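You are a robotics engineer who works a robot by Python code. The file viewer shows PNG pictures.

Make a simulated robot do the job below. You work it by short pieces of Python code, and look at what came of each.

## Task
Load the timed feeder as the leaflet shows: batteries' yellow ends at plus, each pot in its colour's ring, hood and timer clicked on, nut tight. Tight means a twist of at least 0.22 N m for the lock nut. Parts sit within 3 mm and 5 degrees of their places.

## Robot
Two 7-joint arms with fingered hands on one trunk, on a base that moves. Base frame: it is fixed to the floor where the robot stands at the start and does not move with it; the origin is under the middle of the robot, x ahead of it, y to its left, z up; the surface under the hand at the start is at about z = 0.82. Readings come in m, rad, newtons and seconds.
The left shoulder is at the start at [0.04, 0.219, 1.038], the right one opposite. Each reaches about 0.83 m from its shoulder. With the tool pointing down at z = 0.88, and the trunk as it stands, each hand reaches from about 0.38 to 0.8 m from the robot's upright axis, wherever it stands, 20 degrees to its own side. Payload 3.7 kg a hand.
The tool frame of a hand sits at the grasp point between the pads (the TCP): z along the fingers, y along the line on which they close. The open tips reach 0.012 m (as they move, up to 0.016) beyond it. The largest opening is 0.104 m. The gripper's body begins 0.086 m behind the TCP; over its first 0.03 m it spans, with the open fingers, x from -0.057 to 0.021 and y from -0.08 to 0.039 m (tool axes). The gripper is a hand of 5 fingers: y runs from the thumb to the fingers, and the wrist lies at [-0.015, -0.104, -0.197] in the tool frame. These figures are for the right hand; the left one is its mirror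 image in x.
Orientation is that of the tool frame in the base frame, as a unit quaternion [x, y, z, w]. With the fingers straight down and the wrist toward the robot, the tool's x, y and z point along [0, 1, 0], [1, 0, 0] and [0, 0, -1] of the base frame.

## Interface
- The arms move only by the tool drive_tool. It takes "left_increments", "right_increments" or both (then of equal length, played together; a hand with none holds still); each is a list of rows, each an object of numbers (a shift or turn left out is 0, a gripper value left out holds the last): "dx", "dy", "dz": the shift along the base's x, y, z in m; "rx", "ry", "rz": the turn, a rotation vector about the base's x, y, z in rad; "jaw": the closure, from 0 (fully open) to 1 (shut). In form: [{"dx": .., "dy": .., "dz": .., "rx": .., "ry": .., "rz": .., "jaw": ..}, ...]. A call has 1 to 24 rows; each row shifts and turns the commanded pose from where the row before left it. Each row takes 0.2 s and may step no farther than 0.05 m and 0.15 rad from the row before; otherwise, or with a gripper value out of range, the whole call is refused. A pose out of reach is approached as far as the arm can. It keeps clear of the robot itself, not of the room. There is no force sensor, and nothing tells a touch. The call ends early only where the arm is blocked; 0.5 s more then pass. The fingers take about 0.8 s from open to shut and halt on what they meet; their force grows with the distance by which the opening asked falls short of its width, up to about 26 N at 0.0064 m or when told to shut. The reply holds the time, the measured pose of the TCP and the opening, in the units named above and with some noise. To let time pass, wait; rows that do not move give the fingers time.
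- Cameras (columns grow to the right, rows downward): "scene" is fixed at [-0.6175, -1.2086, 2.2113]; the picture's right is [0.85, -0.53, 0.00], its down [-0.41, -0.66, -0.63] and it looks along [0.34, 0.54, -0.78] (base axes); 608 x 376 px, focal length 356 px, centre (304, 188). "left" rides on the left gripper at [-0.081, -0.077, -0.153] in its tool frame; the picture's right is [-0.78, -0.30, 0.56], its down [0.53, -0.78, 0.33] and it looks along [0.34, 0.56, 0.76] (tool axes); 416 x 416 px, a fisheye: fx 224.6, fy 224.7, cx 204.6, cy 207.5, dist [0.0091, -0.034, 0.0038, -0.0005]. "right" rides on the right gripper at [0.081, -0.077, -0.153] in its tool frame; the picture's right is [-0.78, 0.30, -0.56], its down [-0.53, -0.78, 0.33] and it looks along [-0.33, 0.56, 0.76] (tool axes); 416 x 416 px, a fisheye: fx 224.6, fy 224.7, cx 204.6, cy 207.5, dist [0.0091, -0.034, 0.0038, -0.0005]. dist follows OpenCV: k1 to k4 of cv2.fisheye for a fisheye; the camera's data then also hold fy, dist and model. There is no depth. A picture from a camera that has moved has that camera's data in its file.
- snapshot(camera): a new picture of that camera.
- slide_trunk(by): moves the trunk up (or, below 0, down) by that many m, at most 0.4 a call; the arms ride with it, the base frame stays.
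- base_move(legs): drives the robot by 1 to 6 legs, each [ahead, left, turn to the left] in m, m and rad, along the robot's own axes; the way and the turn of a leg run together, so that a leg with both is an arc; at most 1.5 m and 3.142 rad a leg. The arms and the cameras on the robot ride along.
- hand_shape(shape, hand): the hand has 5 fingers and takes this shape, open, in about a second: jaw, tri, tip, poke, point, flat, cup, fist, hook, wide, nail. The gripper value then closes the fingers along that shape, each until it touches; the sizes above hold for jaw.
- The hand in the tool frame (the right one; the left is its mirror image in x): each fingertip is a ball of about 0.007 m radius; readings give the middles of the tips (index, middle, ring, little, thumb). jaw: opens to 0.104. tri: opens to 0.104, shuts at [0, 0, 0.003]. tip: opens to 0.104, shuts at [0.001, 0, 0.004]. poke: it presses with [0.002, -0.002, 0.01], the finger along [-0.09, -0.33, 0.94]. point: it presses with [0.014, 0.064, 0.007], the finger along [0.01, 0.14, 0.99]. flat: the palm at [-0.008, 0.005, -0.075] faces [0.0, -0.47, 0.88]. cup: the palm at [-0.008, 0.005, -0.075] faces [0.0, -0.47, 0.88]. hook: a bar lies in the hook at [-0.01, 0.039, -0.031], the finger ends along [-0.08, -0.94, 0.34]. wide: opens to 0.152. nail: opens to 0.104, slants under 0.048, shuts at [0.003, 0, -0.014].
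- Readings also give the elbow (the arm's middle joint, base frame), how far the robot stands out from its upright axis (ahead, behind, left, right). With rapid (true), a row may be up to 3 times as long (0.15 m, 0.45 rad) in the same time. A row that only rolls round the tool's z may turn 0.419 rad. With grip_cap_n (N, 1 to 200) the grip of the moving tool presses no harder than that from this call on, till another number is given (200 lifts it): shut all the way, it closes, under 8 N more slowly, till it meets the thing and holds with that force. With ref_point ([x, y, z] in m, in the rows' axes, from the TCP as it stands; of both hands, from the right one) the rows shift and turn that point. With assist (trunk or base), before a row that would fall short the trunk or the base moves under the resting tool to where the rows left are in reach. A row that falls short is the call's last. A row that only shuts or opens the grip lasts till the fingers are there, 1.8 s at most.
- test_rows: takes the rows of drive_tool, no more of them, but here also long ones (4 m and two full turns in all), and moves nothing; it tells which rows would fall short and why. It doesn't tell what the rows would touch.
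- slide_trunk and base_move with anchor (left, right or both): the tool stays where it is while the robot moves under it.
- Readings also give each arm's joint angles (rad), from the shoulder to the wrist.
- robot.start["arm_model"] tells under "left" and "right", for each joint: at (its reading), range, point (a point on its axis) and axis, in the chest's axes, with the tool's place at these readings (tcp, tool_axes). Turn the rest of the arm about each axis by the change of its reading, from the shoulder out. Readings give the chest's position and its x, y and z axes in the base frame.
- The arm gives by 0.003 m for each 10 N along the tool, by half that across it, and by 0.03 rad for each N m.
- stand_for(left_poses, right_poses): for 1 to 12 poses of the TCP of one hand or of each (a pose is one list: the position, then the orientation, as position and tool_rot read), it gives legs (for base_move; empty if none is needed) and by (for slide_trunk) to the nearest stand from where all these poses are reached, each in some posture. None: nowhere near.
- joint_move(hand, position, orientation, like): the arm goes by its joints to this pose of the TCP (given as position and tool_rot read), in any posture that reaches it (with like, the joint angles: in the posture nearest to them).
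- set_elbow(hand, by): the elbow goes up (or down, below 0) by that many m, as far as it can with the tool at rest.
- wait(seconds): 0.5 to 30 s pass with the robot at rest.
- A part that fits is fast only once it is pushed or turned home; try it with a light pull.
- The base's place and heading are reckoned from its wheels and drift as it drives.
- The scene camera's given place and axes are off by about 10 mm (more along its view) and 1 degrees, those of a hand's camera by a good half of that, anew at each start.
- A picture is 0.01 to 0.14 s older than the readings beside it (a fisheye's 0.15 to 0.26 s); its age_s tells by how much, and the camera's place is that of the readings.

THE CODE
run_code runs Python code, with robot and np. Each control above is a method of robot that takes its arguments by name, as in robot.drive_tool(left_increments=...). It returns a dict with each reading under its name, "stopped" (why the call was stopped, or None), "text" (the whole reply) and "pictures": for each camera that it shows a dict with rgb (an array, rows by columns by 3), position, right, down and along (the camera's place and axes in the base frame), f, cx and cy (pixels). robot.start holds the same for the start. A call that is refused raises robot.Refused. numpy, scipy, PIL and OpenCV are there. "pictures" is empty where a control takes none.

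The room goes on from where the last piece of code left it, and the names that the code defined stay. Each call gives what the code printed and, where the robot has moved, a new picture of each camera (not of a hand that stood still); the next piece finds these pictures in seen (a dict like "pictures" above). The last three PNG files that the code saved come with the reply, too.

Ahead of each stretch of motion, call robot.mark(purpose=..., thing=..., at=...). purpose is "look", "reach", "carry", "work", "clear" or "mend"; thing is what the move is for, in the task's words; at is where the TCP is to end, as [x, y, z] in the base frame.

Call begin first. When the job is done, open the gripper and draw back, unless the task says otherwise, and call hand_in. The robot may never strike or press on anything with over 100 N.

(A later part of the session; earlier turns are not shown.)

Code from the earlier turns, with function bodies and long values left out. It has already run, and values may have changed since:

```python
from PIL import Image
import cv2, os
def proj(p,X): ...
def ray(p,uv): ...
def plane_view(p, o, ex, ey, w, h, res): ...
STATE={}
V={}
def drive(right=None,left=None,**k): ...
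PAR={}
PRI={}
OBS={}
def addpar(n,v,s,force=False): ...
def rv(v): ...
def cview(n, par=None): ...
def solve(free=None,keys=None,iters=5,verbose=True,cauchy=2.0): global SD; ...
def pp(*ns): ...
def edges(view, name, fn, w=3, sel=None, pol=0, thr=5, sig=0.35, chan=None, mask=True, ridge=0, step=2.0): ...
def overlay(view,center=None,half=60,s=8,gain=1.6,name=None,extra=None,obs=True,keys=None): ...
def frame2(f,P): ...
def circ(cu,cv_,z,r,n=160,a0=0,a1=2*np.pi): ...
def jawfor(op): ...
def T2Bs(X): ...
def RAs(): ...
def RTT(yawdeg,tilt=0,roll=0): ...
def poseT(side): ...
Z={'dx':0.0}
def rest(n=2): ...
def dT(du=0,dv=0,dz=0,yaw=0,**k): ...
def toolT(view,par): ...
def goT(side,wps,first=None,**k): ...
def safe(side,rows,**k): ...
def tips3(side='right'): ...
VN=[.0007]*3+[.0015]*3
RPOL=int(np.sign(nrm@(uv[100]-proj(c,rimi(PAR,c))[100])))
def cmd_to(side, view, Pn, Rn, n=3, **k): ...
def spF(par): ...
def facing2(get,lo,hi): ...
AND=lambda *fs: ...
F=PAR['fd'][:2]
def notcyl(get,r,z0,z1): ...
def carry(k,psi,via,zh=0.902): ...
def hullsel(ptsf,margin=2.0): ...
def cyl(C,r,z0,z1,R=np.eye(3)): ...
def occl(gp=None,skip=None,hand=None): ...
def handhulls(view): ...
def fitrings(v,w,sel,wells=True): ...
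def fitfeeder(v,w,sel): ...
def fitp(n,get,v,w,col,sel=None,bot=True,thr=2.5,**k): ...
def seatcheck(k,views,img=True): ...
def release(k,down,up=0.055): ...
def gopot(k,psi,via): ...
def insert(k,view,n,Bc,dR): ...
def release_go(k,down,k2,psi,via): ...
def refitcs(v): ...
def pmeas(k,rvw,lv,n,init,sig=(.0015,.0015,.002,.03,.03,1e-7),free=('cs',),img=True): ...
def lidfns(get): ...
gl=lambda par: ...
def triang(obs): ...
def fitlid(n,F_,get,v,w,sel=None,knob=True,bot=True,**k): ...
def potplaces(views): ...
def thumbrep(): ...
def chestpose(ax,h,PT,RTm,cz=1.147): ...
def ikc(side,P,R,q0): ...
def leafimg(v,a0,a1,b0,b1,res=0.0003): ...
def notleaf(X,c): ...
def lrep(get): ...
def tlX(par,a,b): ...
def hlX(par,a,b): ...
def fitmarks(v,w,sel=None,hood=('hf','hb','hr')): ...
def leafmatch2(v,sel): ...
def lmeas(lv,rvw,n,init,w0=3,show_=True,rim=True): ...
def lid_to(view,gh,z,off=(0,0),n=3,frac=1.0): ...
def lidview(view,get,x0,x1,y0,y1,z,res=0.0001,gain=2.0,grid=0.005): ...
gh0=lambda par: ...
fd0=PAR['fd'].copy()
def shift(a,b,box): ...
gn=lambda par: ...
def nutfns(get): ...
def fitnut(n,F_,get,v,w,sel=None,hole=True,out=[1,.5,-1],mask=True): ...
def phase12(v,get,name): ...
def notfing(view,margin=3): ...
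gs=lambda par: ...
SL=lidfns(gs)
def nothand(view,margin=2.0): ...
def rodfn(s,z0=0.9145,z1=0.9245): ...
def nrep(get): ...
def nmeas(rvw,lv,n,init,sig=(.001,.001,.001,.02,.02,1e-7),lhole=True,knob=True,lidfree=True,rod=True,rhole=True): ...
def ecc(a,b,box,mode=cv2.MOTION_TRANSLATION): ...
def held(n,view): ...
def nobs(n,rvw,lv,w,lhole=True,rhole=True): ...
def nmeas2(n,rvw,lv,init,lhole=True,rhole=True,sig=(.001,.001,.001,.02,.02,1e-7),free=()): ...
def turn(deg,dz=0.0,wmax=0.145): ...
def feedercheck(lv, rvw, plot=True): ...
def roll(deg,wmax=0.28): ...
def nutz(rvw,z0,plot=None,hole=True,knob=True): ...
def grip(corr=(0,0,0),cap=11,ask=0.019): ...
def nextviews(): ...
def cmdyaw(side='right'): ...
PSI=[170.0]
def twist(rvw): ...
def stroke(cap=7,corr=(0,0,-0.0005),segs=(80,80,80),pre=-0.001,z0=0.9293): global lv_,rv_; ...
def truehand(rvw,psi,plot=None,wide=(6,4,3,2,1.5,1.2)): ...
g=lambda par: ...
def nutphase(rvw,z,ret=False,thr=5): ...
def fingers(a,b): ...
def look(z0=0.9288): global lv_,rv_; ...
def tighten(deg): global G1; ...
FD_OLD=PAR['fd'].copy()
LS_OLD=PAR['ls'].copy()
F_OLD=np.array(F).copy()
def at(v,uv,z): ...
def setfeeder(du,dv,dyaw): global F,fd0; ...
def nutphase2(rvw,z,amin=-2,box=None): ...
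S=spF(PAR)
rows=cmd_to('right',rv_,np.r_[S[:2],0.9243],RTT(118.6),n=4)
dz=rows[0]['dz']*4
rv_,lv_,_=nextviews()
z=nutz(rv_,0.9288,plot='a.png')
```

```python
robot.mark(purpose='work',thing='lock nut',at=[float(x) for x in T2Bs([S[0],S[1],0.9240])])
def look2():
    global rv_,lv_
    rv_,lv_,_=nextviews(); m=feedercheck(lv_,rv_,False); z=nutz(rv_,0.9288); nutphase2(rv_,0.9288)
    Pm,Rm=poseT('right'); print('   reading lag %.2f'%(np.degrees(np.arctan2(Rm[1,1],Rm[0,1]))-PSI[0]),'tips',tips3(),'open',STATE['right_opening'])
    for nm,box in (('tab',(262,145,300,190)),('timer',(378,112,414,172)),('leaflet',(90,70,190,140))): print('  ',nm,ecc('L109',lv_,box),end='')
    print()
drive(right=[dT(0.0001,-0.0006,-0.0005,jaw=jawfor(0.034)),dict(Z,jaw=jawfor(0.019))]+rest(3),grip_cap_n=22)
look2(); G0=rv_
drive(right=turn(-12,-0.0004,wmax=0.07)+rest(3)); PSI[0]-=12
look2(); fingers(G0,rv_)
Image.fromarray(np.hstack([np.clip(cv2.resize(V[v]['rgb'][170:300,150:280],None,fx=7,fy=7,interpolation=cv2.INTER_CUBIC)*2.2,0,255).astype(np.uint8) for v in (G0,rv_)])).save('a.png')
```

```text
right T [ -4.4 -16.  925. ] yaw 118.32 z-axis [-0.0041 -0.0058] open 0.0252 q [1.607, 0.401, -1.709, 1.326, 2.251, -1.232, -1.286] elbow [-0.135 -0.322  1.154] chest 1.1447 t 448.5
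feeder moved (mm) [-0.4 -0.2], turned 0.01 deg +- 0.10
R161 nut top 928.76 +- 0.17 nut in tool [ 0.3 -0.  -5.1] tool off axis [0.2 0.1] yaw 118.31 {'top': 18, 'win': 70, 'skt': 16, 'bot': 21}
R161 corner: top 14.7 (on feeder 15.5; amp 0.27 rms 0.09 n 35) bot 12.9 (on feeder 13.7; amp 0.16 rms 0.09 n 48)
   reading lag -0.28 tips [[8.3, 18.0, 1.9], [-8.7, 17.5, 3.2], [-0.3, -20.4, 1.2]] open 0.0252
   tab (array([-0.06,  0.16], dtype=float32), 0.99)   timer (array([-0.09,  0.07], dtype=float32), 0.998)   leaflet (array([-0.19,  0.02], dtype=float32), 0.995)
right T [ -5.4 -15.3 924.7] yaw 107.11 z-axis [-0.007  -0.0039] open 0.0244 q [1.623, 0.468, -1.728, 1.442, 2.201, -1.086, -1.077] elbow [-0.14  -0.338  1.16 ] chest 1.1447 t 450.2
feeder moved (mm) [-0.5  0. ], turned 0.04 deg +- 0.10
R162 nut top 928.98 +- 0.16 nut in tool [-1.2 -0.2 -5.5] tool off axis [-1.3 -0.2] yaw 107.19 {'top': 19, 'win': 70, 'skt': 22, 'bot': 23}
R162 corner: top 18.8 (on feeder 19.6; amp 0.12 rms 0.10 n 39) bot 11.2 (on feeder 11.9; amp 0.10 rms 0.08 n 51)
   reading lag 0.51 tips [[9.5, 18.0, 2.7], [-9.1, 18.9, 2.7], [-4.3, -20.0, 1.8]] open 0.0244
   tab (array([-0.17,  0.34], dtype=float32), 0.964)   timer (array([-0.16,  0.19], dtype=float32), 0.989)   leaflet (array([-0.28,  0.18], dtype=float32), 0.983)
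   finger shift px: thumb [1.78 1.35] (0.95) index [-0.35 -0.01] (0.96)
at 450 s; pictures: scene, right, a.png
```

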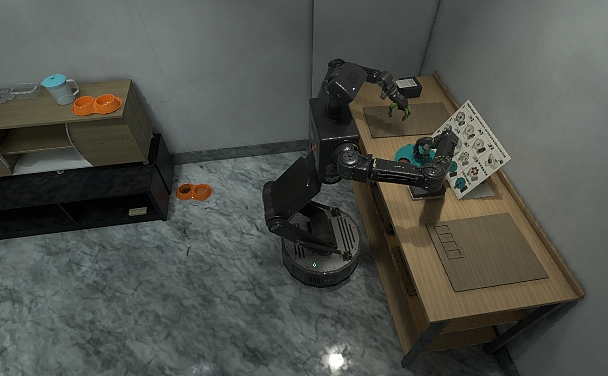

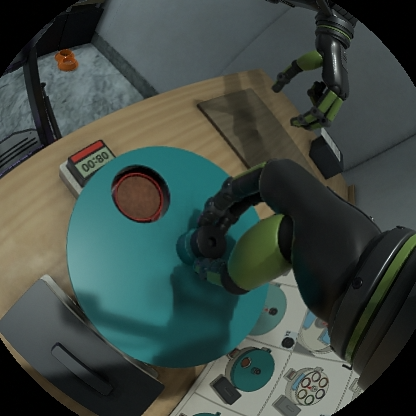

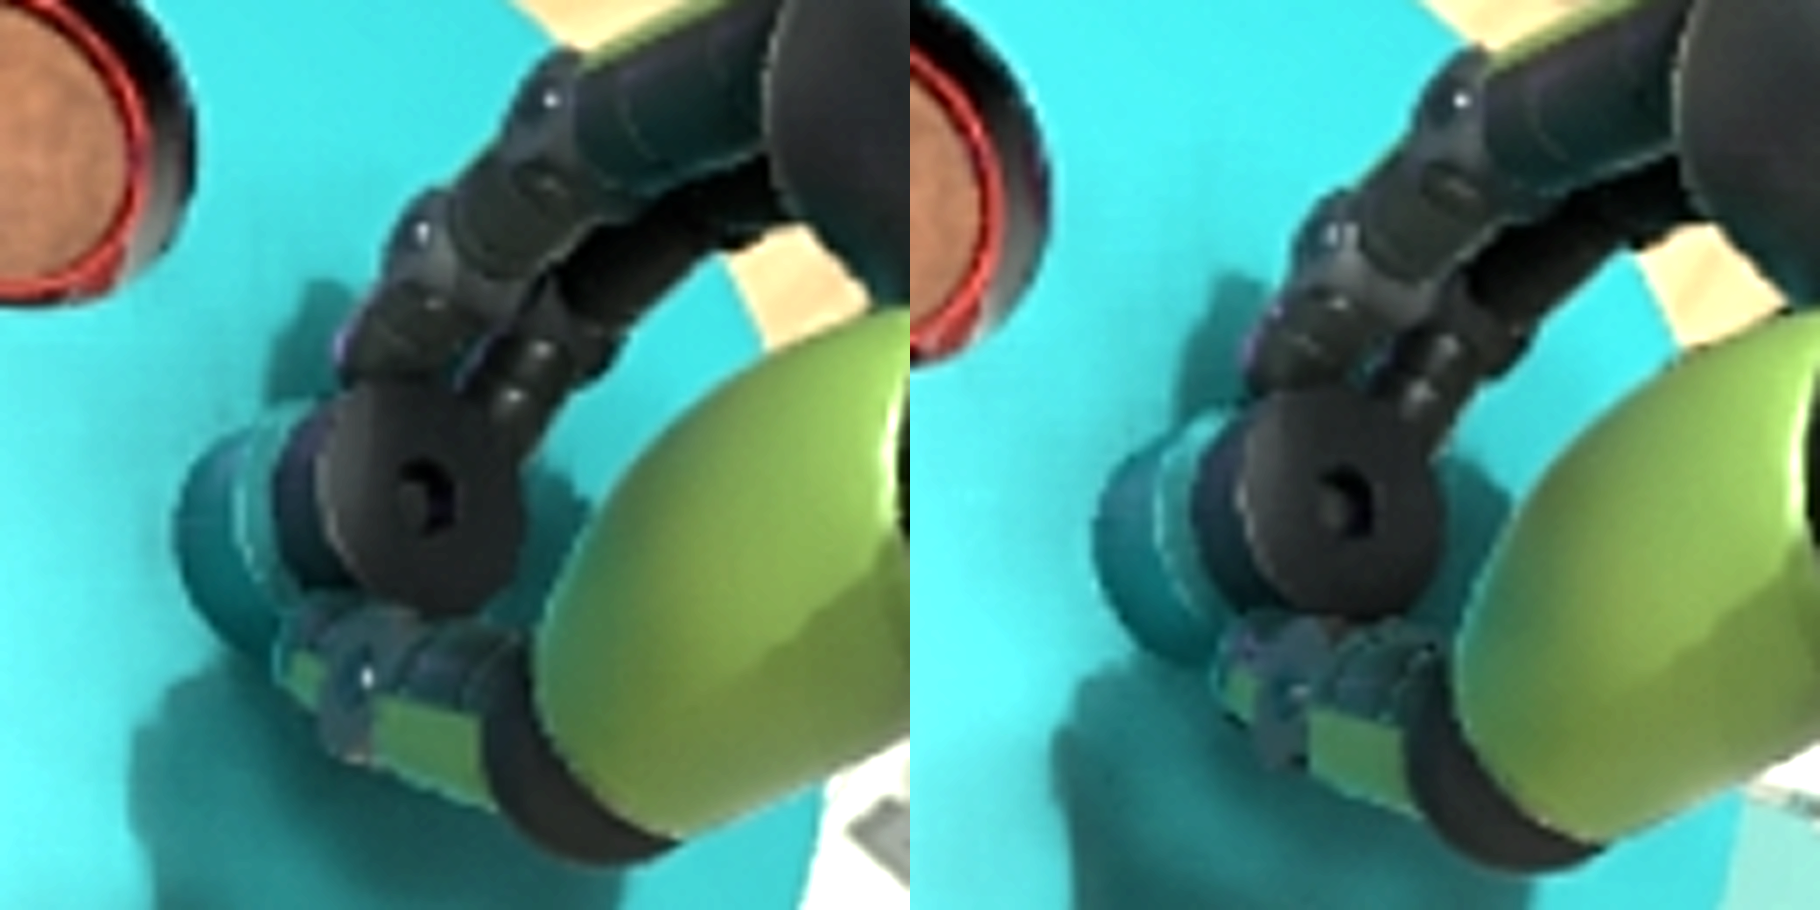

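```python
G1=rv_
drive(right=turn(-10,-0.0002,wmax=0.07)+rest(3)); PSI[0]-=10
look2(); fingers(G0,rv_)
Image.fromarray(np.hstack([np.clip(cv2.resize(V[v]['rgb'][170:300,150:280],None,fx=7,fy=7,interpolation=cv2.INTER_CUBIC)*2.2,0,255).astype(np.uint8) for v in (G1,rv_)])).save('a.png')
```

```text
right T [ -1.8 -15.3 924.2] yaw 97.21 z-axis [-0.0005 -0.0011] open 0.0241 q [1.653, 0.513, -1.775, 1.532, 2.14, -0.941, -0.885] elbow [-0.146 -0.352  1.168] chest 1.1494 t 451.8
feeder moved (mm) [-0.4 -0.1], turned 0.10 deg +- 0.10
R163 nut top 928.85 +- 0.16 nut in tool [ 1.8 -0.  -5.5] tool off axis [1.8 0.3] yaw 97.24 {'top': 18, 'win': 70, 'skt': 22, 'bot': 24}
R163 corner: top 12.2 (on feeder 13.0; amp 0.11 rms 0.05 n 35) bot 12.0 (on feeder 12.7; amp 0.20 rms 0.14 n 55)
   reading lag 0.61 tips [[9.5, 18.0, 2.7], [-9.3, 18.0, 1.6], [-2.6, -20.9, 2.3]] open 0.0241
   tab (array([0.  , 0.01], dtype=float32), 0.997)   timer (array([0.1 , 0.08], dtype=float32), 0.995)   leaflet (array([-0.16, -0.07], dtype=float32), 0.994)
   finger shift px: thumb [0.66 0.72] (0.98) index [-1.29 -0.68] (0.95)
at 452 s; pictures: scene, right, a.png
```

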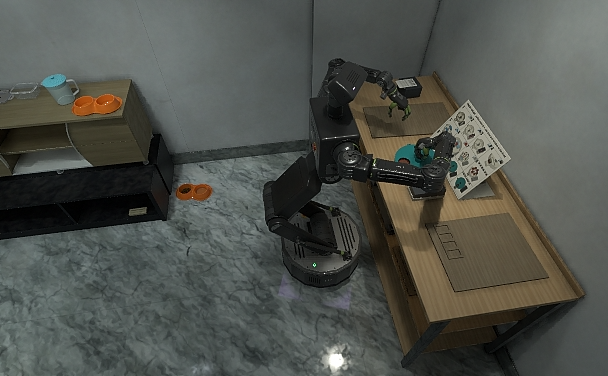

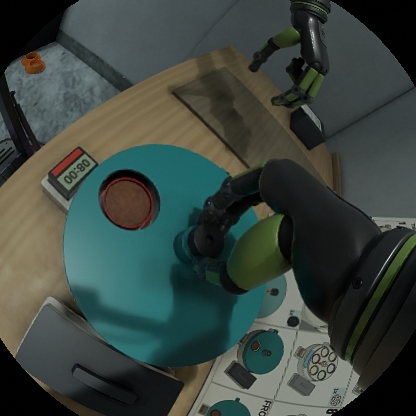

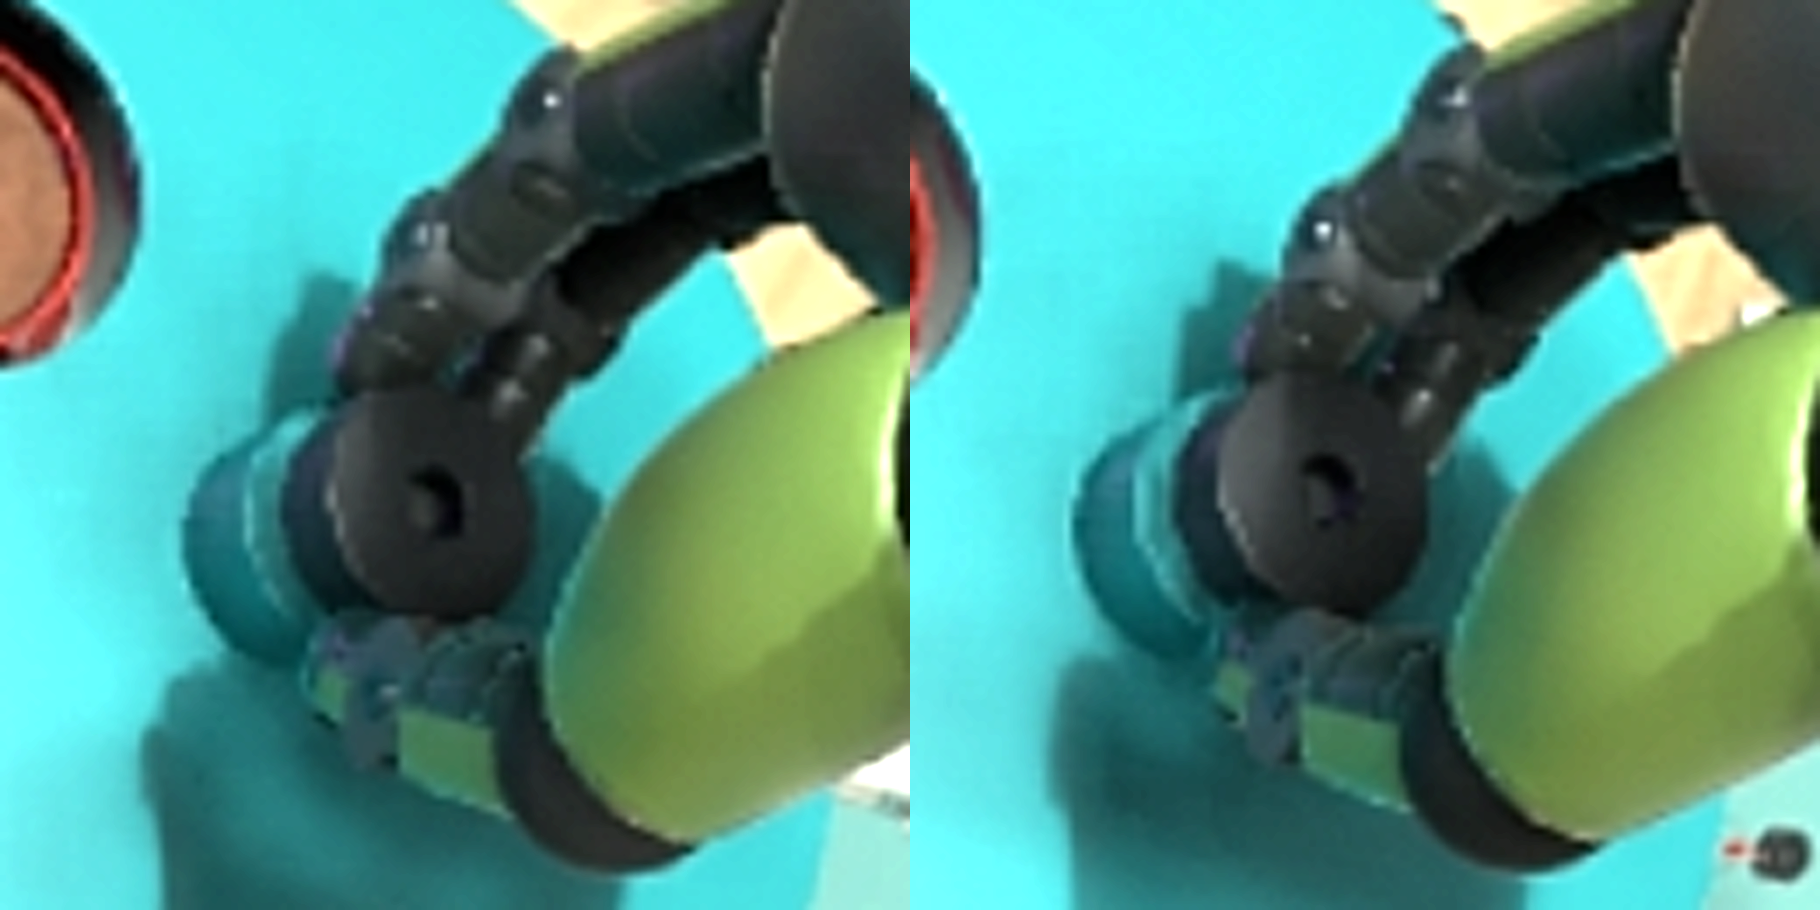

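```python
G1=rv_
drive(right=[dT(-0.0006,0,-0.0002,jaw=jawfor(0.016))]+rest(1)+turn(-12,-0.0002,wmax=0.07)+rest(3),grip_cap_n=28); PSI[0]-=12
look2(); fingers(G0,rv_)
Image.fromarray(np.hstack([np.clip(cv2.resize(V[v]['rgb'][170:300,150:280],None,fx=7,fy=7,interpolation=cv2.INTER_CUBIC)*2.2,0,255).astype(np.uint8) for v in (G1,rv_)])).save('a.png')
```

```text
right T [ -4.5 -11.5 925.4] yaw 84.62 z-axis [-0.0063  0.0082] open 0.0101 q [1.724, 0.546, -1.864, 1.651, 2.046, -0.768, -0.588] elbow [-0.154 -0.365  1.185] chest 1.1481 t 454.1
feeder moved (mm) [-0.  -6.4], turned -0.35 deg +- 0.12
R164 nut top 928.87 +- 0.30 nut in tool [-2.6 -7.3 -3.7] tool off axis [-1.9  7.6] yaw 84.67 {'top': 8, 'win': 22, 'skt': 0, 'bot': 1}
R164 corner: top 0.8 (on feeder 1.6; amp 0.31 rms 0.27 n 24)
   reading lag 0.02 tips [[8.3, 11.3, 4.0], [-9.2, 10.1, 2.7], [14.1, 5.4, -4.8]] open 0.0101
   tab (array([ 1.96, -4.25], dtype=float32), 0.965)   timer (array([ 0.47, -3.7 ], dtype=float32), 0.938)   leaflet (array([ 0.25, -0.41], dtype=float32), 0.949)
   finger shift px: thumb [8.5  1.32] (0.85) index [-2.32  7.58] (0.95)
at 454 s; pictures: scene, right, a.png
```

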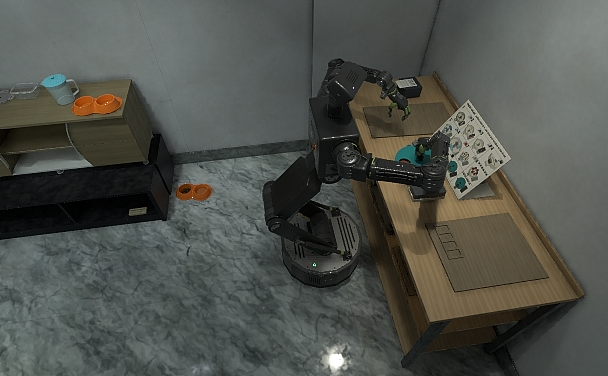

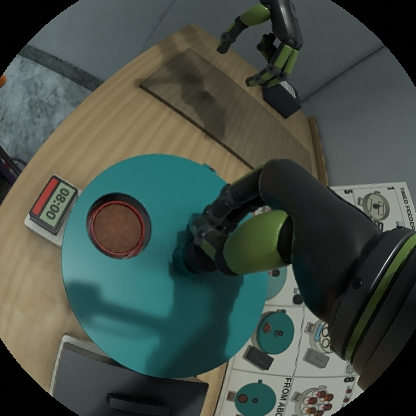

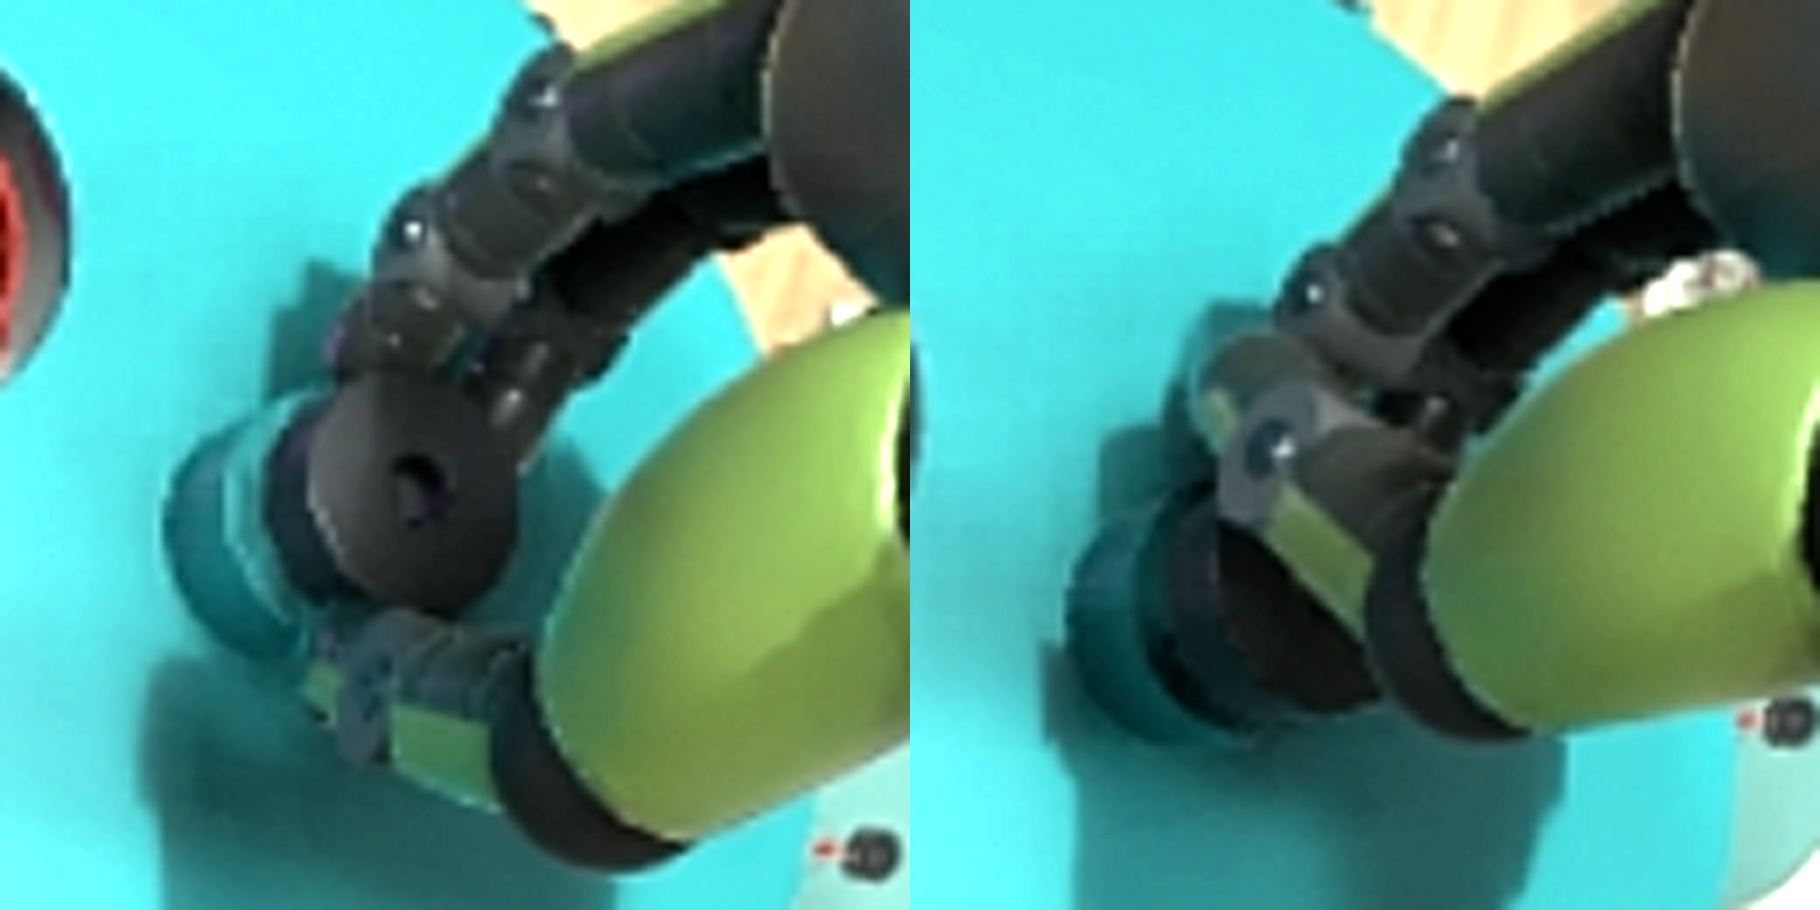

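```python
robot.mark(purpose='clear',thing='lock nut',at=[float(x) for x in T2Bs([0.0,-0.25,1.0])])
drive(right=[dT(0,0.001,0.006),dT(0,0.001,0.010),dT(0,0,0.012),dT(0,0,0.010,jaw=jawfor(0.060))]+rest(4),grip_cap_n=8); print(tips3())
rv_,lv_,_=nextviews(); print(rv_,lv_)
setfeeder(0,-0.006,0)
for k in range(3):
    m=feedercheck(lv_,rv_,k==2); setfeeder(*m)
print('feeder now',(F*1000).round(1),np.degrees(PAR['fd'][2]).round(2))
z=nutz(rv_,0.929,plot='a.png'); nutphase2(rv_,z)
```

```text
right T [ -3.2 -13.2 961.6] yaw 84.69 z-axis [-0.0063  0.0023] open 0.0599 q [1.787, 0.546, -1.838, 1.642, 2.089, -0.833, -0.576] elbow [-0.156 -0.363  1.207] chest 1.1494 t 455.9
[[8.9, 36.9, 4.3], [-9.2, 36.9, 3.1], [-0.1, -37.2, 2.6]]
R165 L114
feeder moved (mm) [ 8.2 -6.4], turned -2.02 deg +- 0.09
feeder moved (mm) [ 0.1 -0.1], turned 0.00 deg +- 0.09
feeder moved (mm) [ 0. -0.], turned -0.00 deg +- 0.09
feeder now [  6.  -26.8] -2.77
R165 nut top 928.72 +- 0.23 nut in tool [ -9.1 -14.3  32.6] tool off axis [-7.7 15.1] yaw 84.80 {'top': 32, 'win': 70, 'skt': 5, 'bot': 24}
R165 corner: top 11.5 (on feeder 14.2; amp 0.20 rms 0.29 n 57) bot 4.8 (on feeder 7.6; amp 0.19 rms 0.27 n 43)
at 456 s; pictures: scene, right, b.png, a.png
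```

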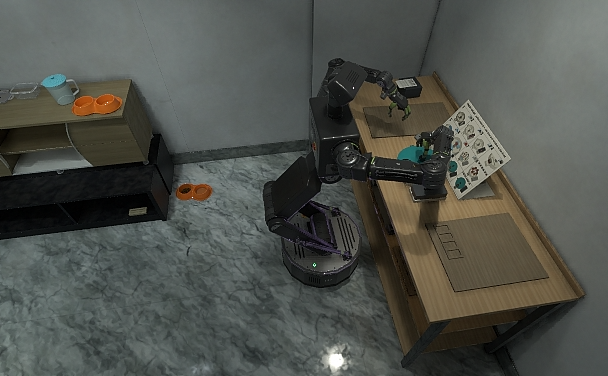

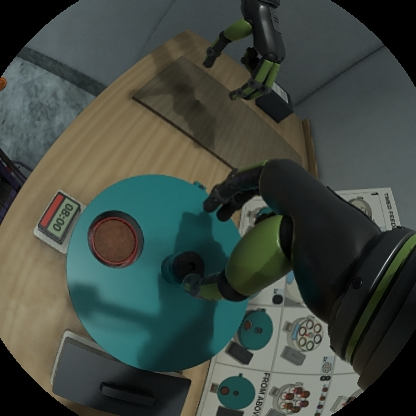

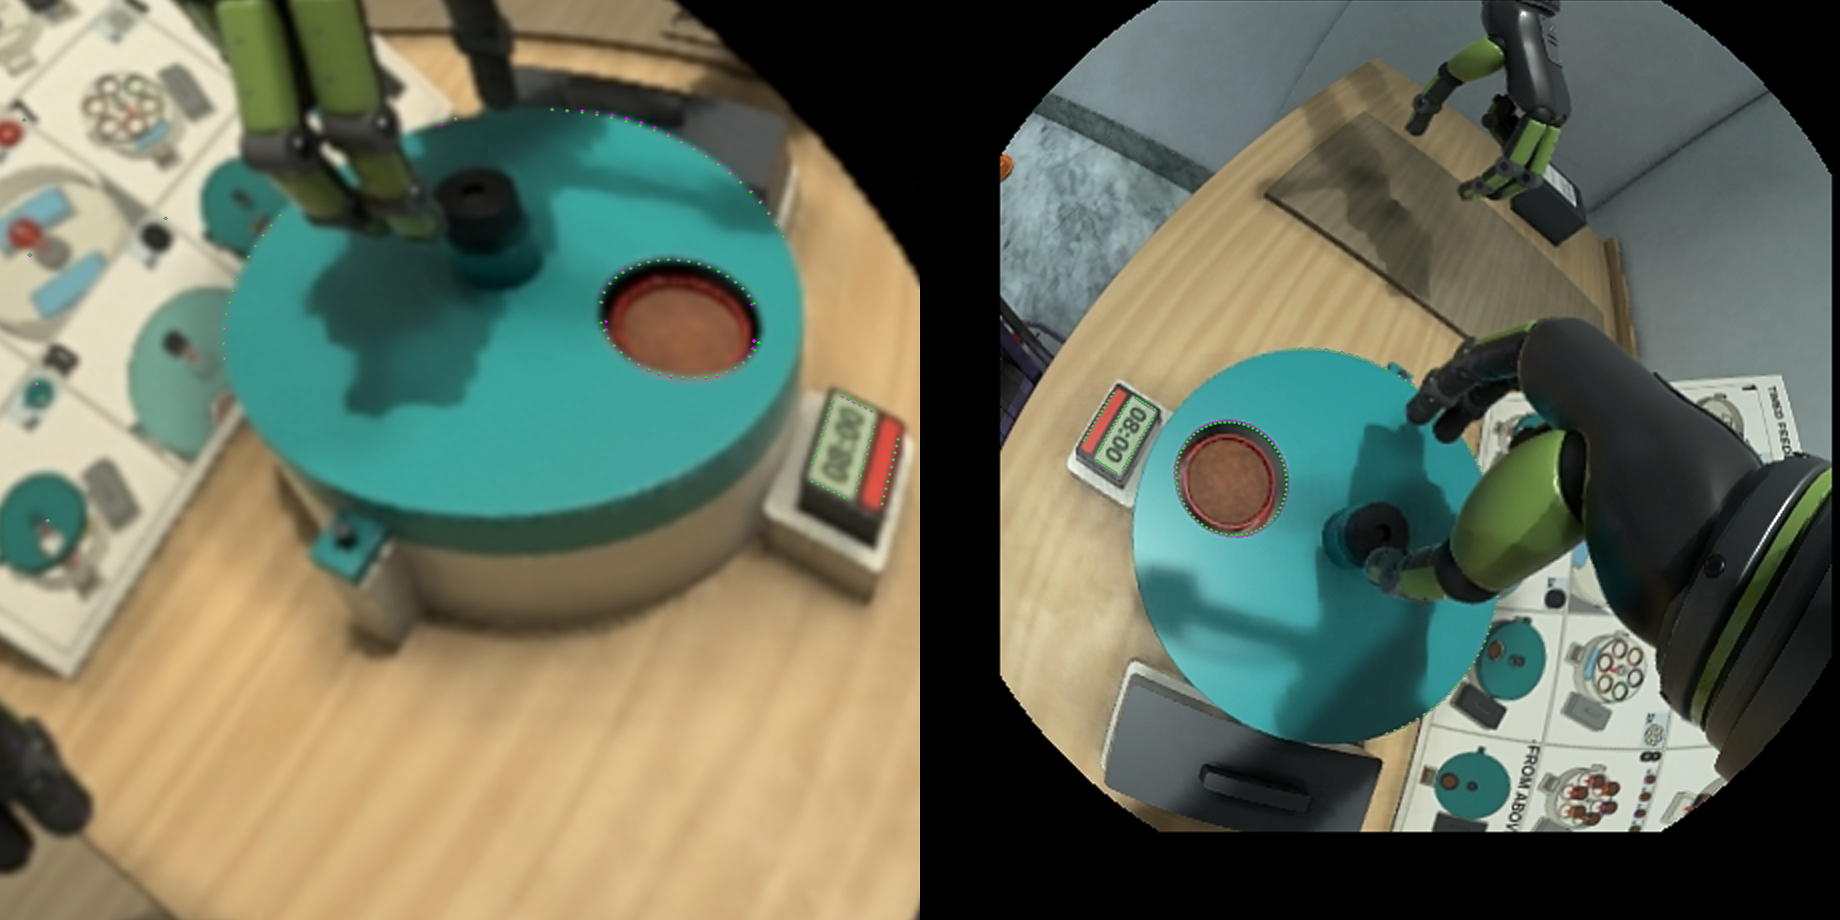

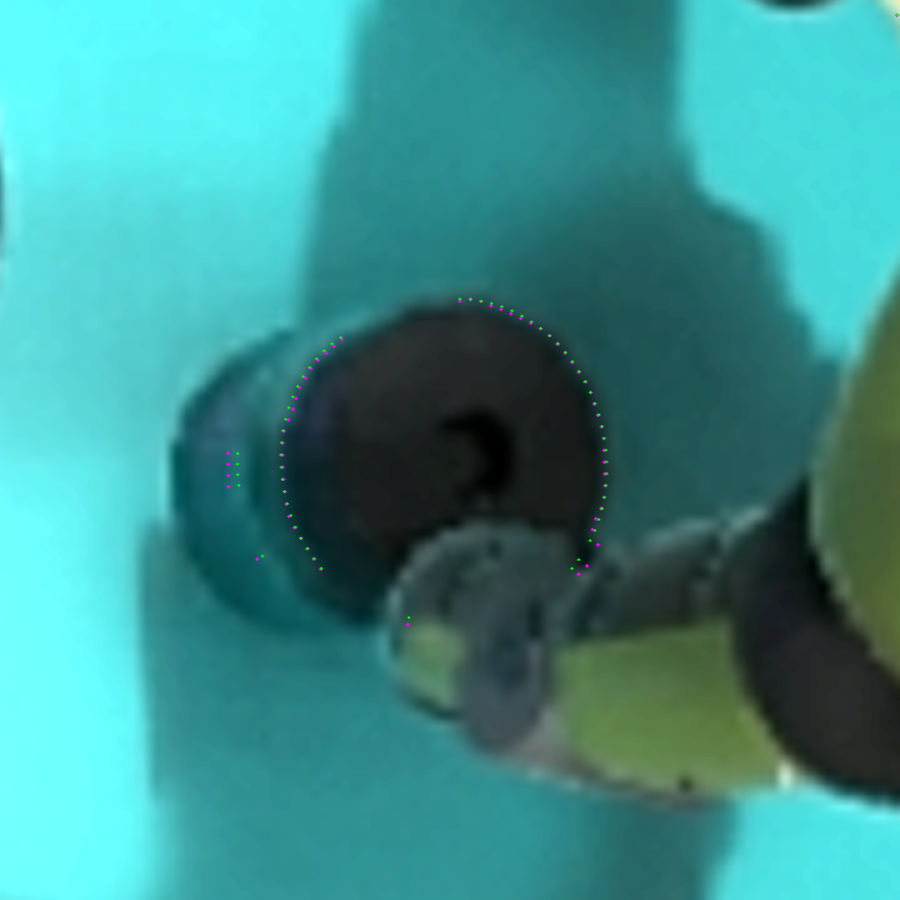

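```python
robot.mark(purpose='clear',thing='lock nut',at=[float(x) for x in T2Bs([0.02,-0.30,1.0])])
rows=goT('right',[(0.0,-0.07,0.990,80),(0.02,-0.30,1.0,66)],vmax=0.04,jaw={1:0.0})
t=robot.test_rows(right_increments=rows); print(t['text'][:40])
drive(right=rows+rest(3),left=[dict(Z,jaw=0.0)]+rest(len(rows)+2))
rv_,lv_,_=nextviews(); print(rv_,lv_)
m=feedercheck(lv_,rv_,False); setfeeder(*m)
Image.fromarray(np.hstack([np.clip(cv2.resize(V[lv_]['rgb'][20:220,216:416],None,fx=4.6,fy=4.6,interpolation=cv2.INTER_CUBIC)*1.3,0,255).astype(np.uint8),np.clip(cv2.resize(V[rv_]['rgb'][35:235,30:230],None,fx=4.6,fy=4.6,interpolation=cv2.INTER_CUBIC)*1.4,0,255).astype(np.uint8)])).save('b.png')
```

```text
every row is in reach
right fingertips a
right T [  21.4 -300.2 1001.5] yaw 65.90 z-axis [ 0.0043 -0.0017] open 0.0975 q [1.864, 1.141, -1.817, 1.545, 2.161, -1.14, -0.86] elbow [-0.289 -0.496  1.192] chest 1.1493 t 459.0
left T [-44.  237.  969.2] yaw -27.94 z-axis [-0.0001 -0.0023] open 0.1017 q [1.157, 1.241, -1.031, 2.204, 1.272, -1.176, 0.464] elbow [-0.322  0.519  1.114] chest 1.1493 t 459.0
R166 L115
feeder moved (mm) [-0.  -0.3], turned -0.11 deg +- 0.13
at 461 s; pictures: scene, right, left, b.png
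```

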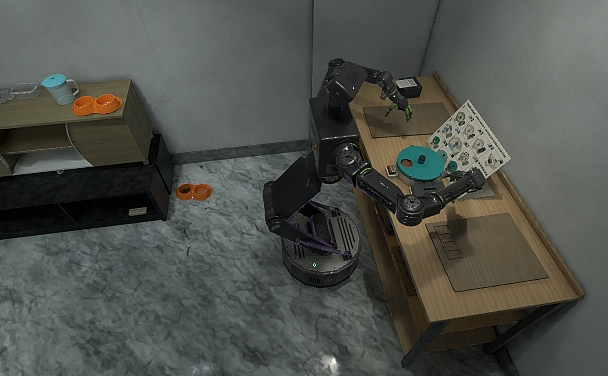

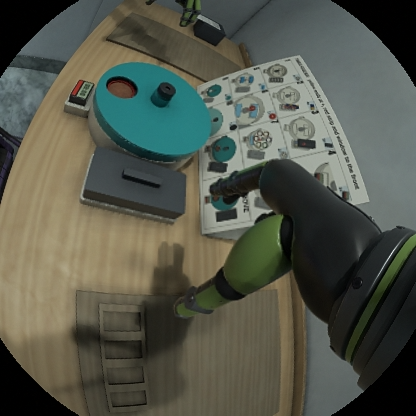

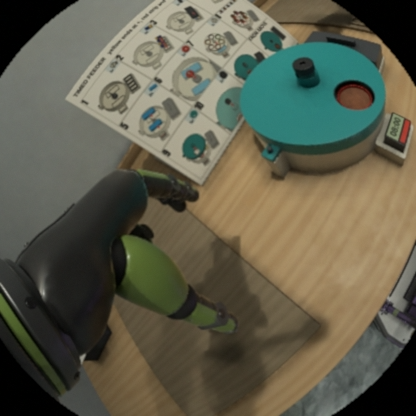

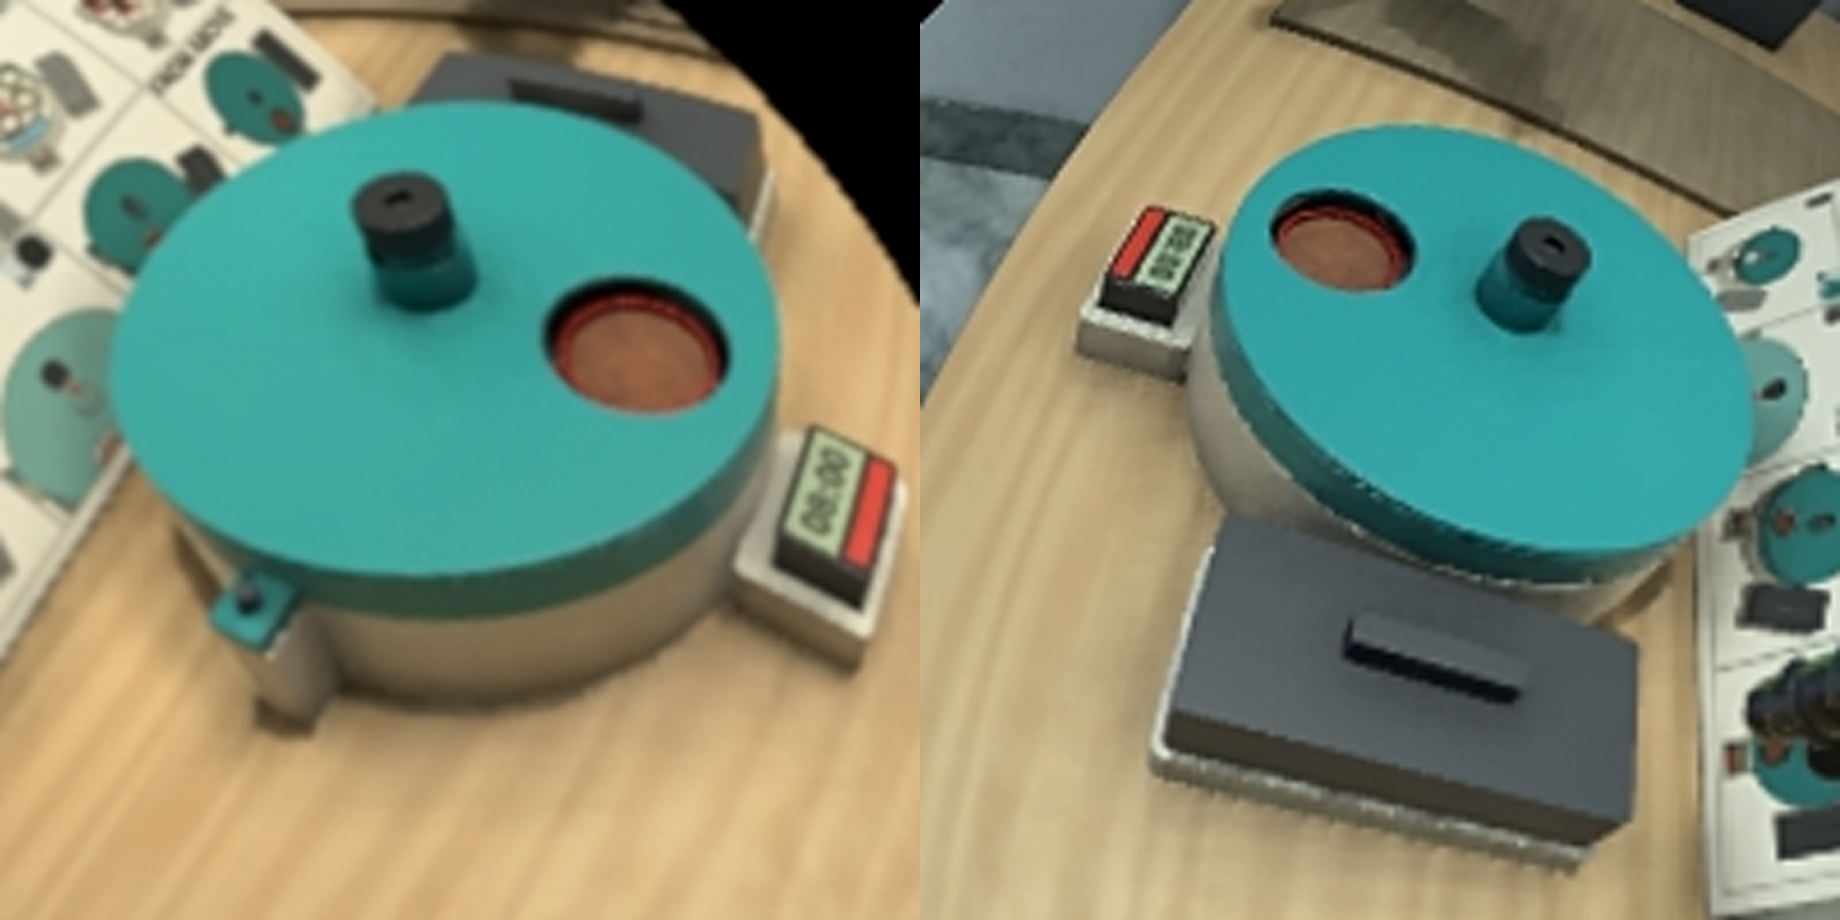

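```python
nutphase2('R165',0.9288,box=lambda uv:uv[:,1]<268)
print('feeder',(F*1000).round(1),np.degrees(PAR['fd'][2]).round(2),'from start',np.hypot(*(F-PAR['sptop'][:2]))*1000)
# red pot's top rim in the feeder frame: now, and just after the lid went on
def redpot(v,fd,z=0.889):
    c=cview(v); addpar('rp',[-0.0723,0,0.0235],[.003,.003,.002],force=True); OBS.clear()
    f=lambda par,c:frame2(fd,circ(par['rp'][0],par['rp'][1],z,par['rp'][2],120))
    win=frame2(fd,circ(-0.0723,0,0.8935,0.028,60)); hull=cv2.convexHull(proj(c,win).astype(np.float32))
    sel=lambda X,c:np.array([cv2.pointPolygonTest(hull,(float(a),float(b)),True)>1 for a,b in proj(c,X)])
    for w in (3,2,1.5): edges(v,'rp',f,w=w,thr=2,step=1.5,ridge=1,chan=[1,-1,0],sel=sel); solve(free=lambda m:m=='rp',verbose=False)
    p=PAR['rp']; print(v,'red pot at',(p[:2]*1000).round(1),'r %.1f'%(p[2]*1000),'angle %.2f'%np.degrees(np.arctan2(-p[1],-p[0])),len(OBS[(v,'rp')]['idx']))
    return overlay(v,frame2(fd,[-0.0723,0,0.89]),40,8,1.6)
addpar('vn_R139',np.zeros(6),VN,force=True); cur=(PAR['fd'].copy(),PAR['ls'].copy(),F.copy(),fd0.copy())
PAR['fd'][:]=FD_OLD; PAR['ls'][:]=LS_OLD; F=F_OLD.copy(); fd0=FD_OLD.copy(); nutz('R139',0.9325); a=redpot('R139',FD_OLD)
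PAR['fd'][:],PAR['ls'][:],F,fd0=cur
b=redpot('R165',PAR['fd'].copy()); Image.fromarray(np.hstack([a,b])).save('a.png')
# hood, timer, nut against the lid
OBS.clear(); tl0,hl0_=PAR['tl'].copy(),PAR['hl'].copy()
addpar('tl',tl0,[.002,.002,.002,.03],force=True); addpar('hl',hl0_,[.002,.002,.002,.03,1e-7,1e-7],force=True); addpar('nzf',[0.9288],[.002],force=True)
S=spF(PAR)[:2]; g=lambda par:(np.r_[S,par['nzf'][0]],np.eye(3)); HN=nutfns(g); nl=notcyl(gs,0.117,0,-0.0225)
for w in (2.5,2,1.5):
    for v in ('R166','L115','R165'):
        fitlid('ls',SL,gs,v,w,knob=False,bot=(v!='R165')); leafmatch2(v,notcyl(gs,0.117,0,-0.06)); fitmarks(v,w,sel=nl,hood=('hf','hb','hr') if v=='L115' else ('hf','hb'))
        if v!='R165': edges(v,'nt',HN['top'],w=w,thr=5,step=1,chan=[-.5,1,.5],pol=RPOL,sel=facing2(g,-2,-0.1))
    addpar('ls',PAR['ls'].copy(),[.0005,.0005,.001,.01,.01,.01],force=True)
    solve(free=lambda m:m in('tl','hl','nzf','ls','vn_R166','vn_L115','vn_R165'),verbose=False)
print('timer',(PAR['tl']*1000).round(1),'before',(tl0*1000).round(1)); print('hood',(PAR['hl'][:4]*1000).round(1),'before',(hl0_[:4]*1000).round(1)); pp('ls','nzf')
```

```text
R165 corner: top 15.7 (on feeder 18.6; amp 0.10 rms 0.09 n 40) bot 11.1 (on feeder 13.9; amp 0.11 rms 0.05 n 25)
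feeder [  6.  -27.1] -2.88 from start 32.029713232110176
R139 nut top 932.43 +- 0.19 nut in tool [-0.3 -0.3 -2. ] tool off axis [-0.3  0.4] yaw 80.27 {'top': 19, 'win': 70, 'skt': 23, 'bot': 9}
R139 red pot at [-72.1  -0.2] r 23.9 angle 0.15 59
R165 red pot at [-72.8   0.1] r 23.9 angle -0.10 60
timer [-1.421e+02 -5.000e-01  8.610e+02  3.900e+00] before [-141.7    0.   861.6    1.8]
hood [  -1.5 -153.4  873.6   13.3] before [ 2.000e-01 -1.546e+02  8.717e+02 -3.900e+00]
ls [ 5.300e+00 -2.730e+01  8.947e+02 -3.000e-01 -6.000e-01 -1.130e+01] +- [0.2 0.2 0.2 1.2 1.3 1.8]
nzf [929.2] +- [0.2]
at 461 s; pictures: a.png
```

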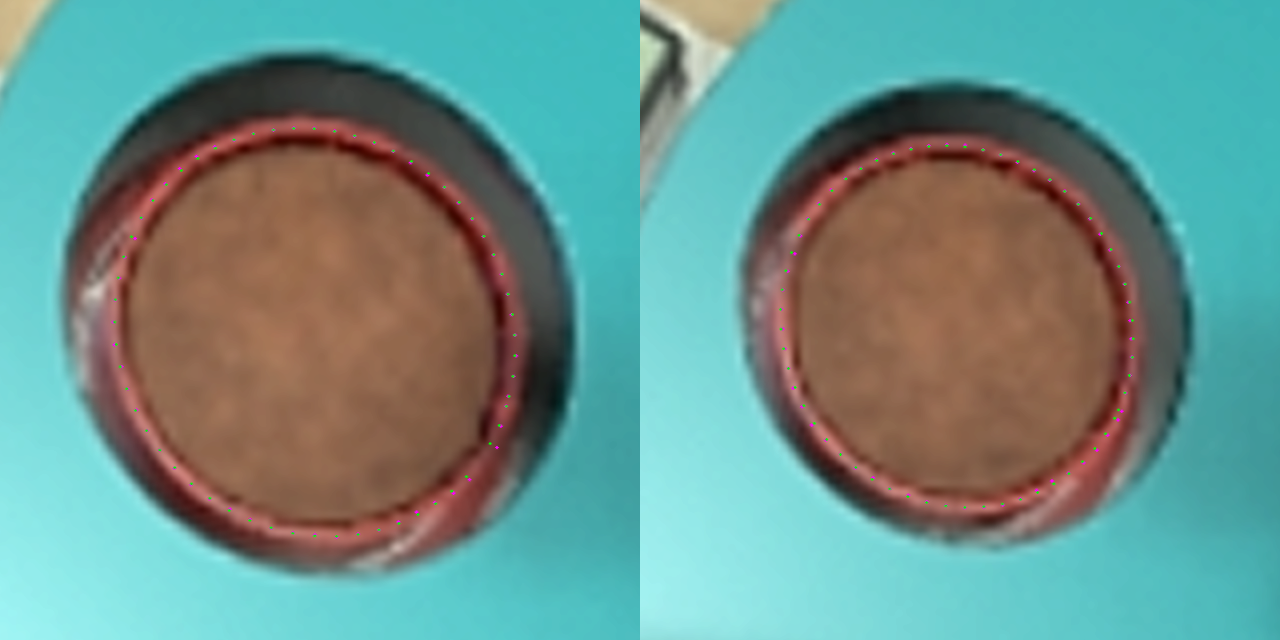

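```python
def sideview(v,fd):
    c=cview(v); Rr=rv([0,0,fd[2]])
    a=plane_view(c,frame2(fd,[-0.10,-0.191,0.89]),Rr[:,0],[0,0,-1.],0.20,0.075,0.00022)
    b=plane_view(c,frame2(fd,[-0.175,-0.024,0.875]),Rr[:,0],[0,0,-1.],0.07,0.075,0.00022)
    im=np.clip(np.hstack([a,b])*1.8,0,255).astype(np.uint8).copy()
    for z in (0.8708,0.8615): r=int((0.89-z)/0.00022); im[r,:a.shape[1]:6]=(255,255,0) if z>0.87 else im[r,:a.shape[1]:6]
    im[int((0.875-0.8616)/0.00022),a.shape[1]::6]=(255,255,0)
    return im
Image.fromarray(np.vstack([sideview('R119',FD_OLD),sideview('R166',PAR['fd'])])).save('a.png')
s0=robot.start['pictures']['scene']['rgb']; s1=robot.snapshot(camera='scene')['pictures']['scene']['rgb']
Image.fromarray(np.hstack([cv2.resize(s[50:330,330:600],None,fx=3.4,fy=3.4,interpolation=cv2.INTER_CUBIC) for s in (s0,s1)])).save('b.png')
```

```text
at 463 s; pictures: a.png, b.png
```

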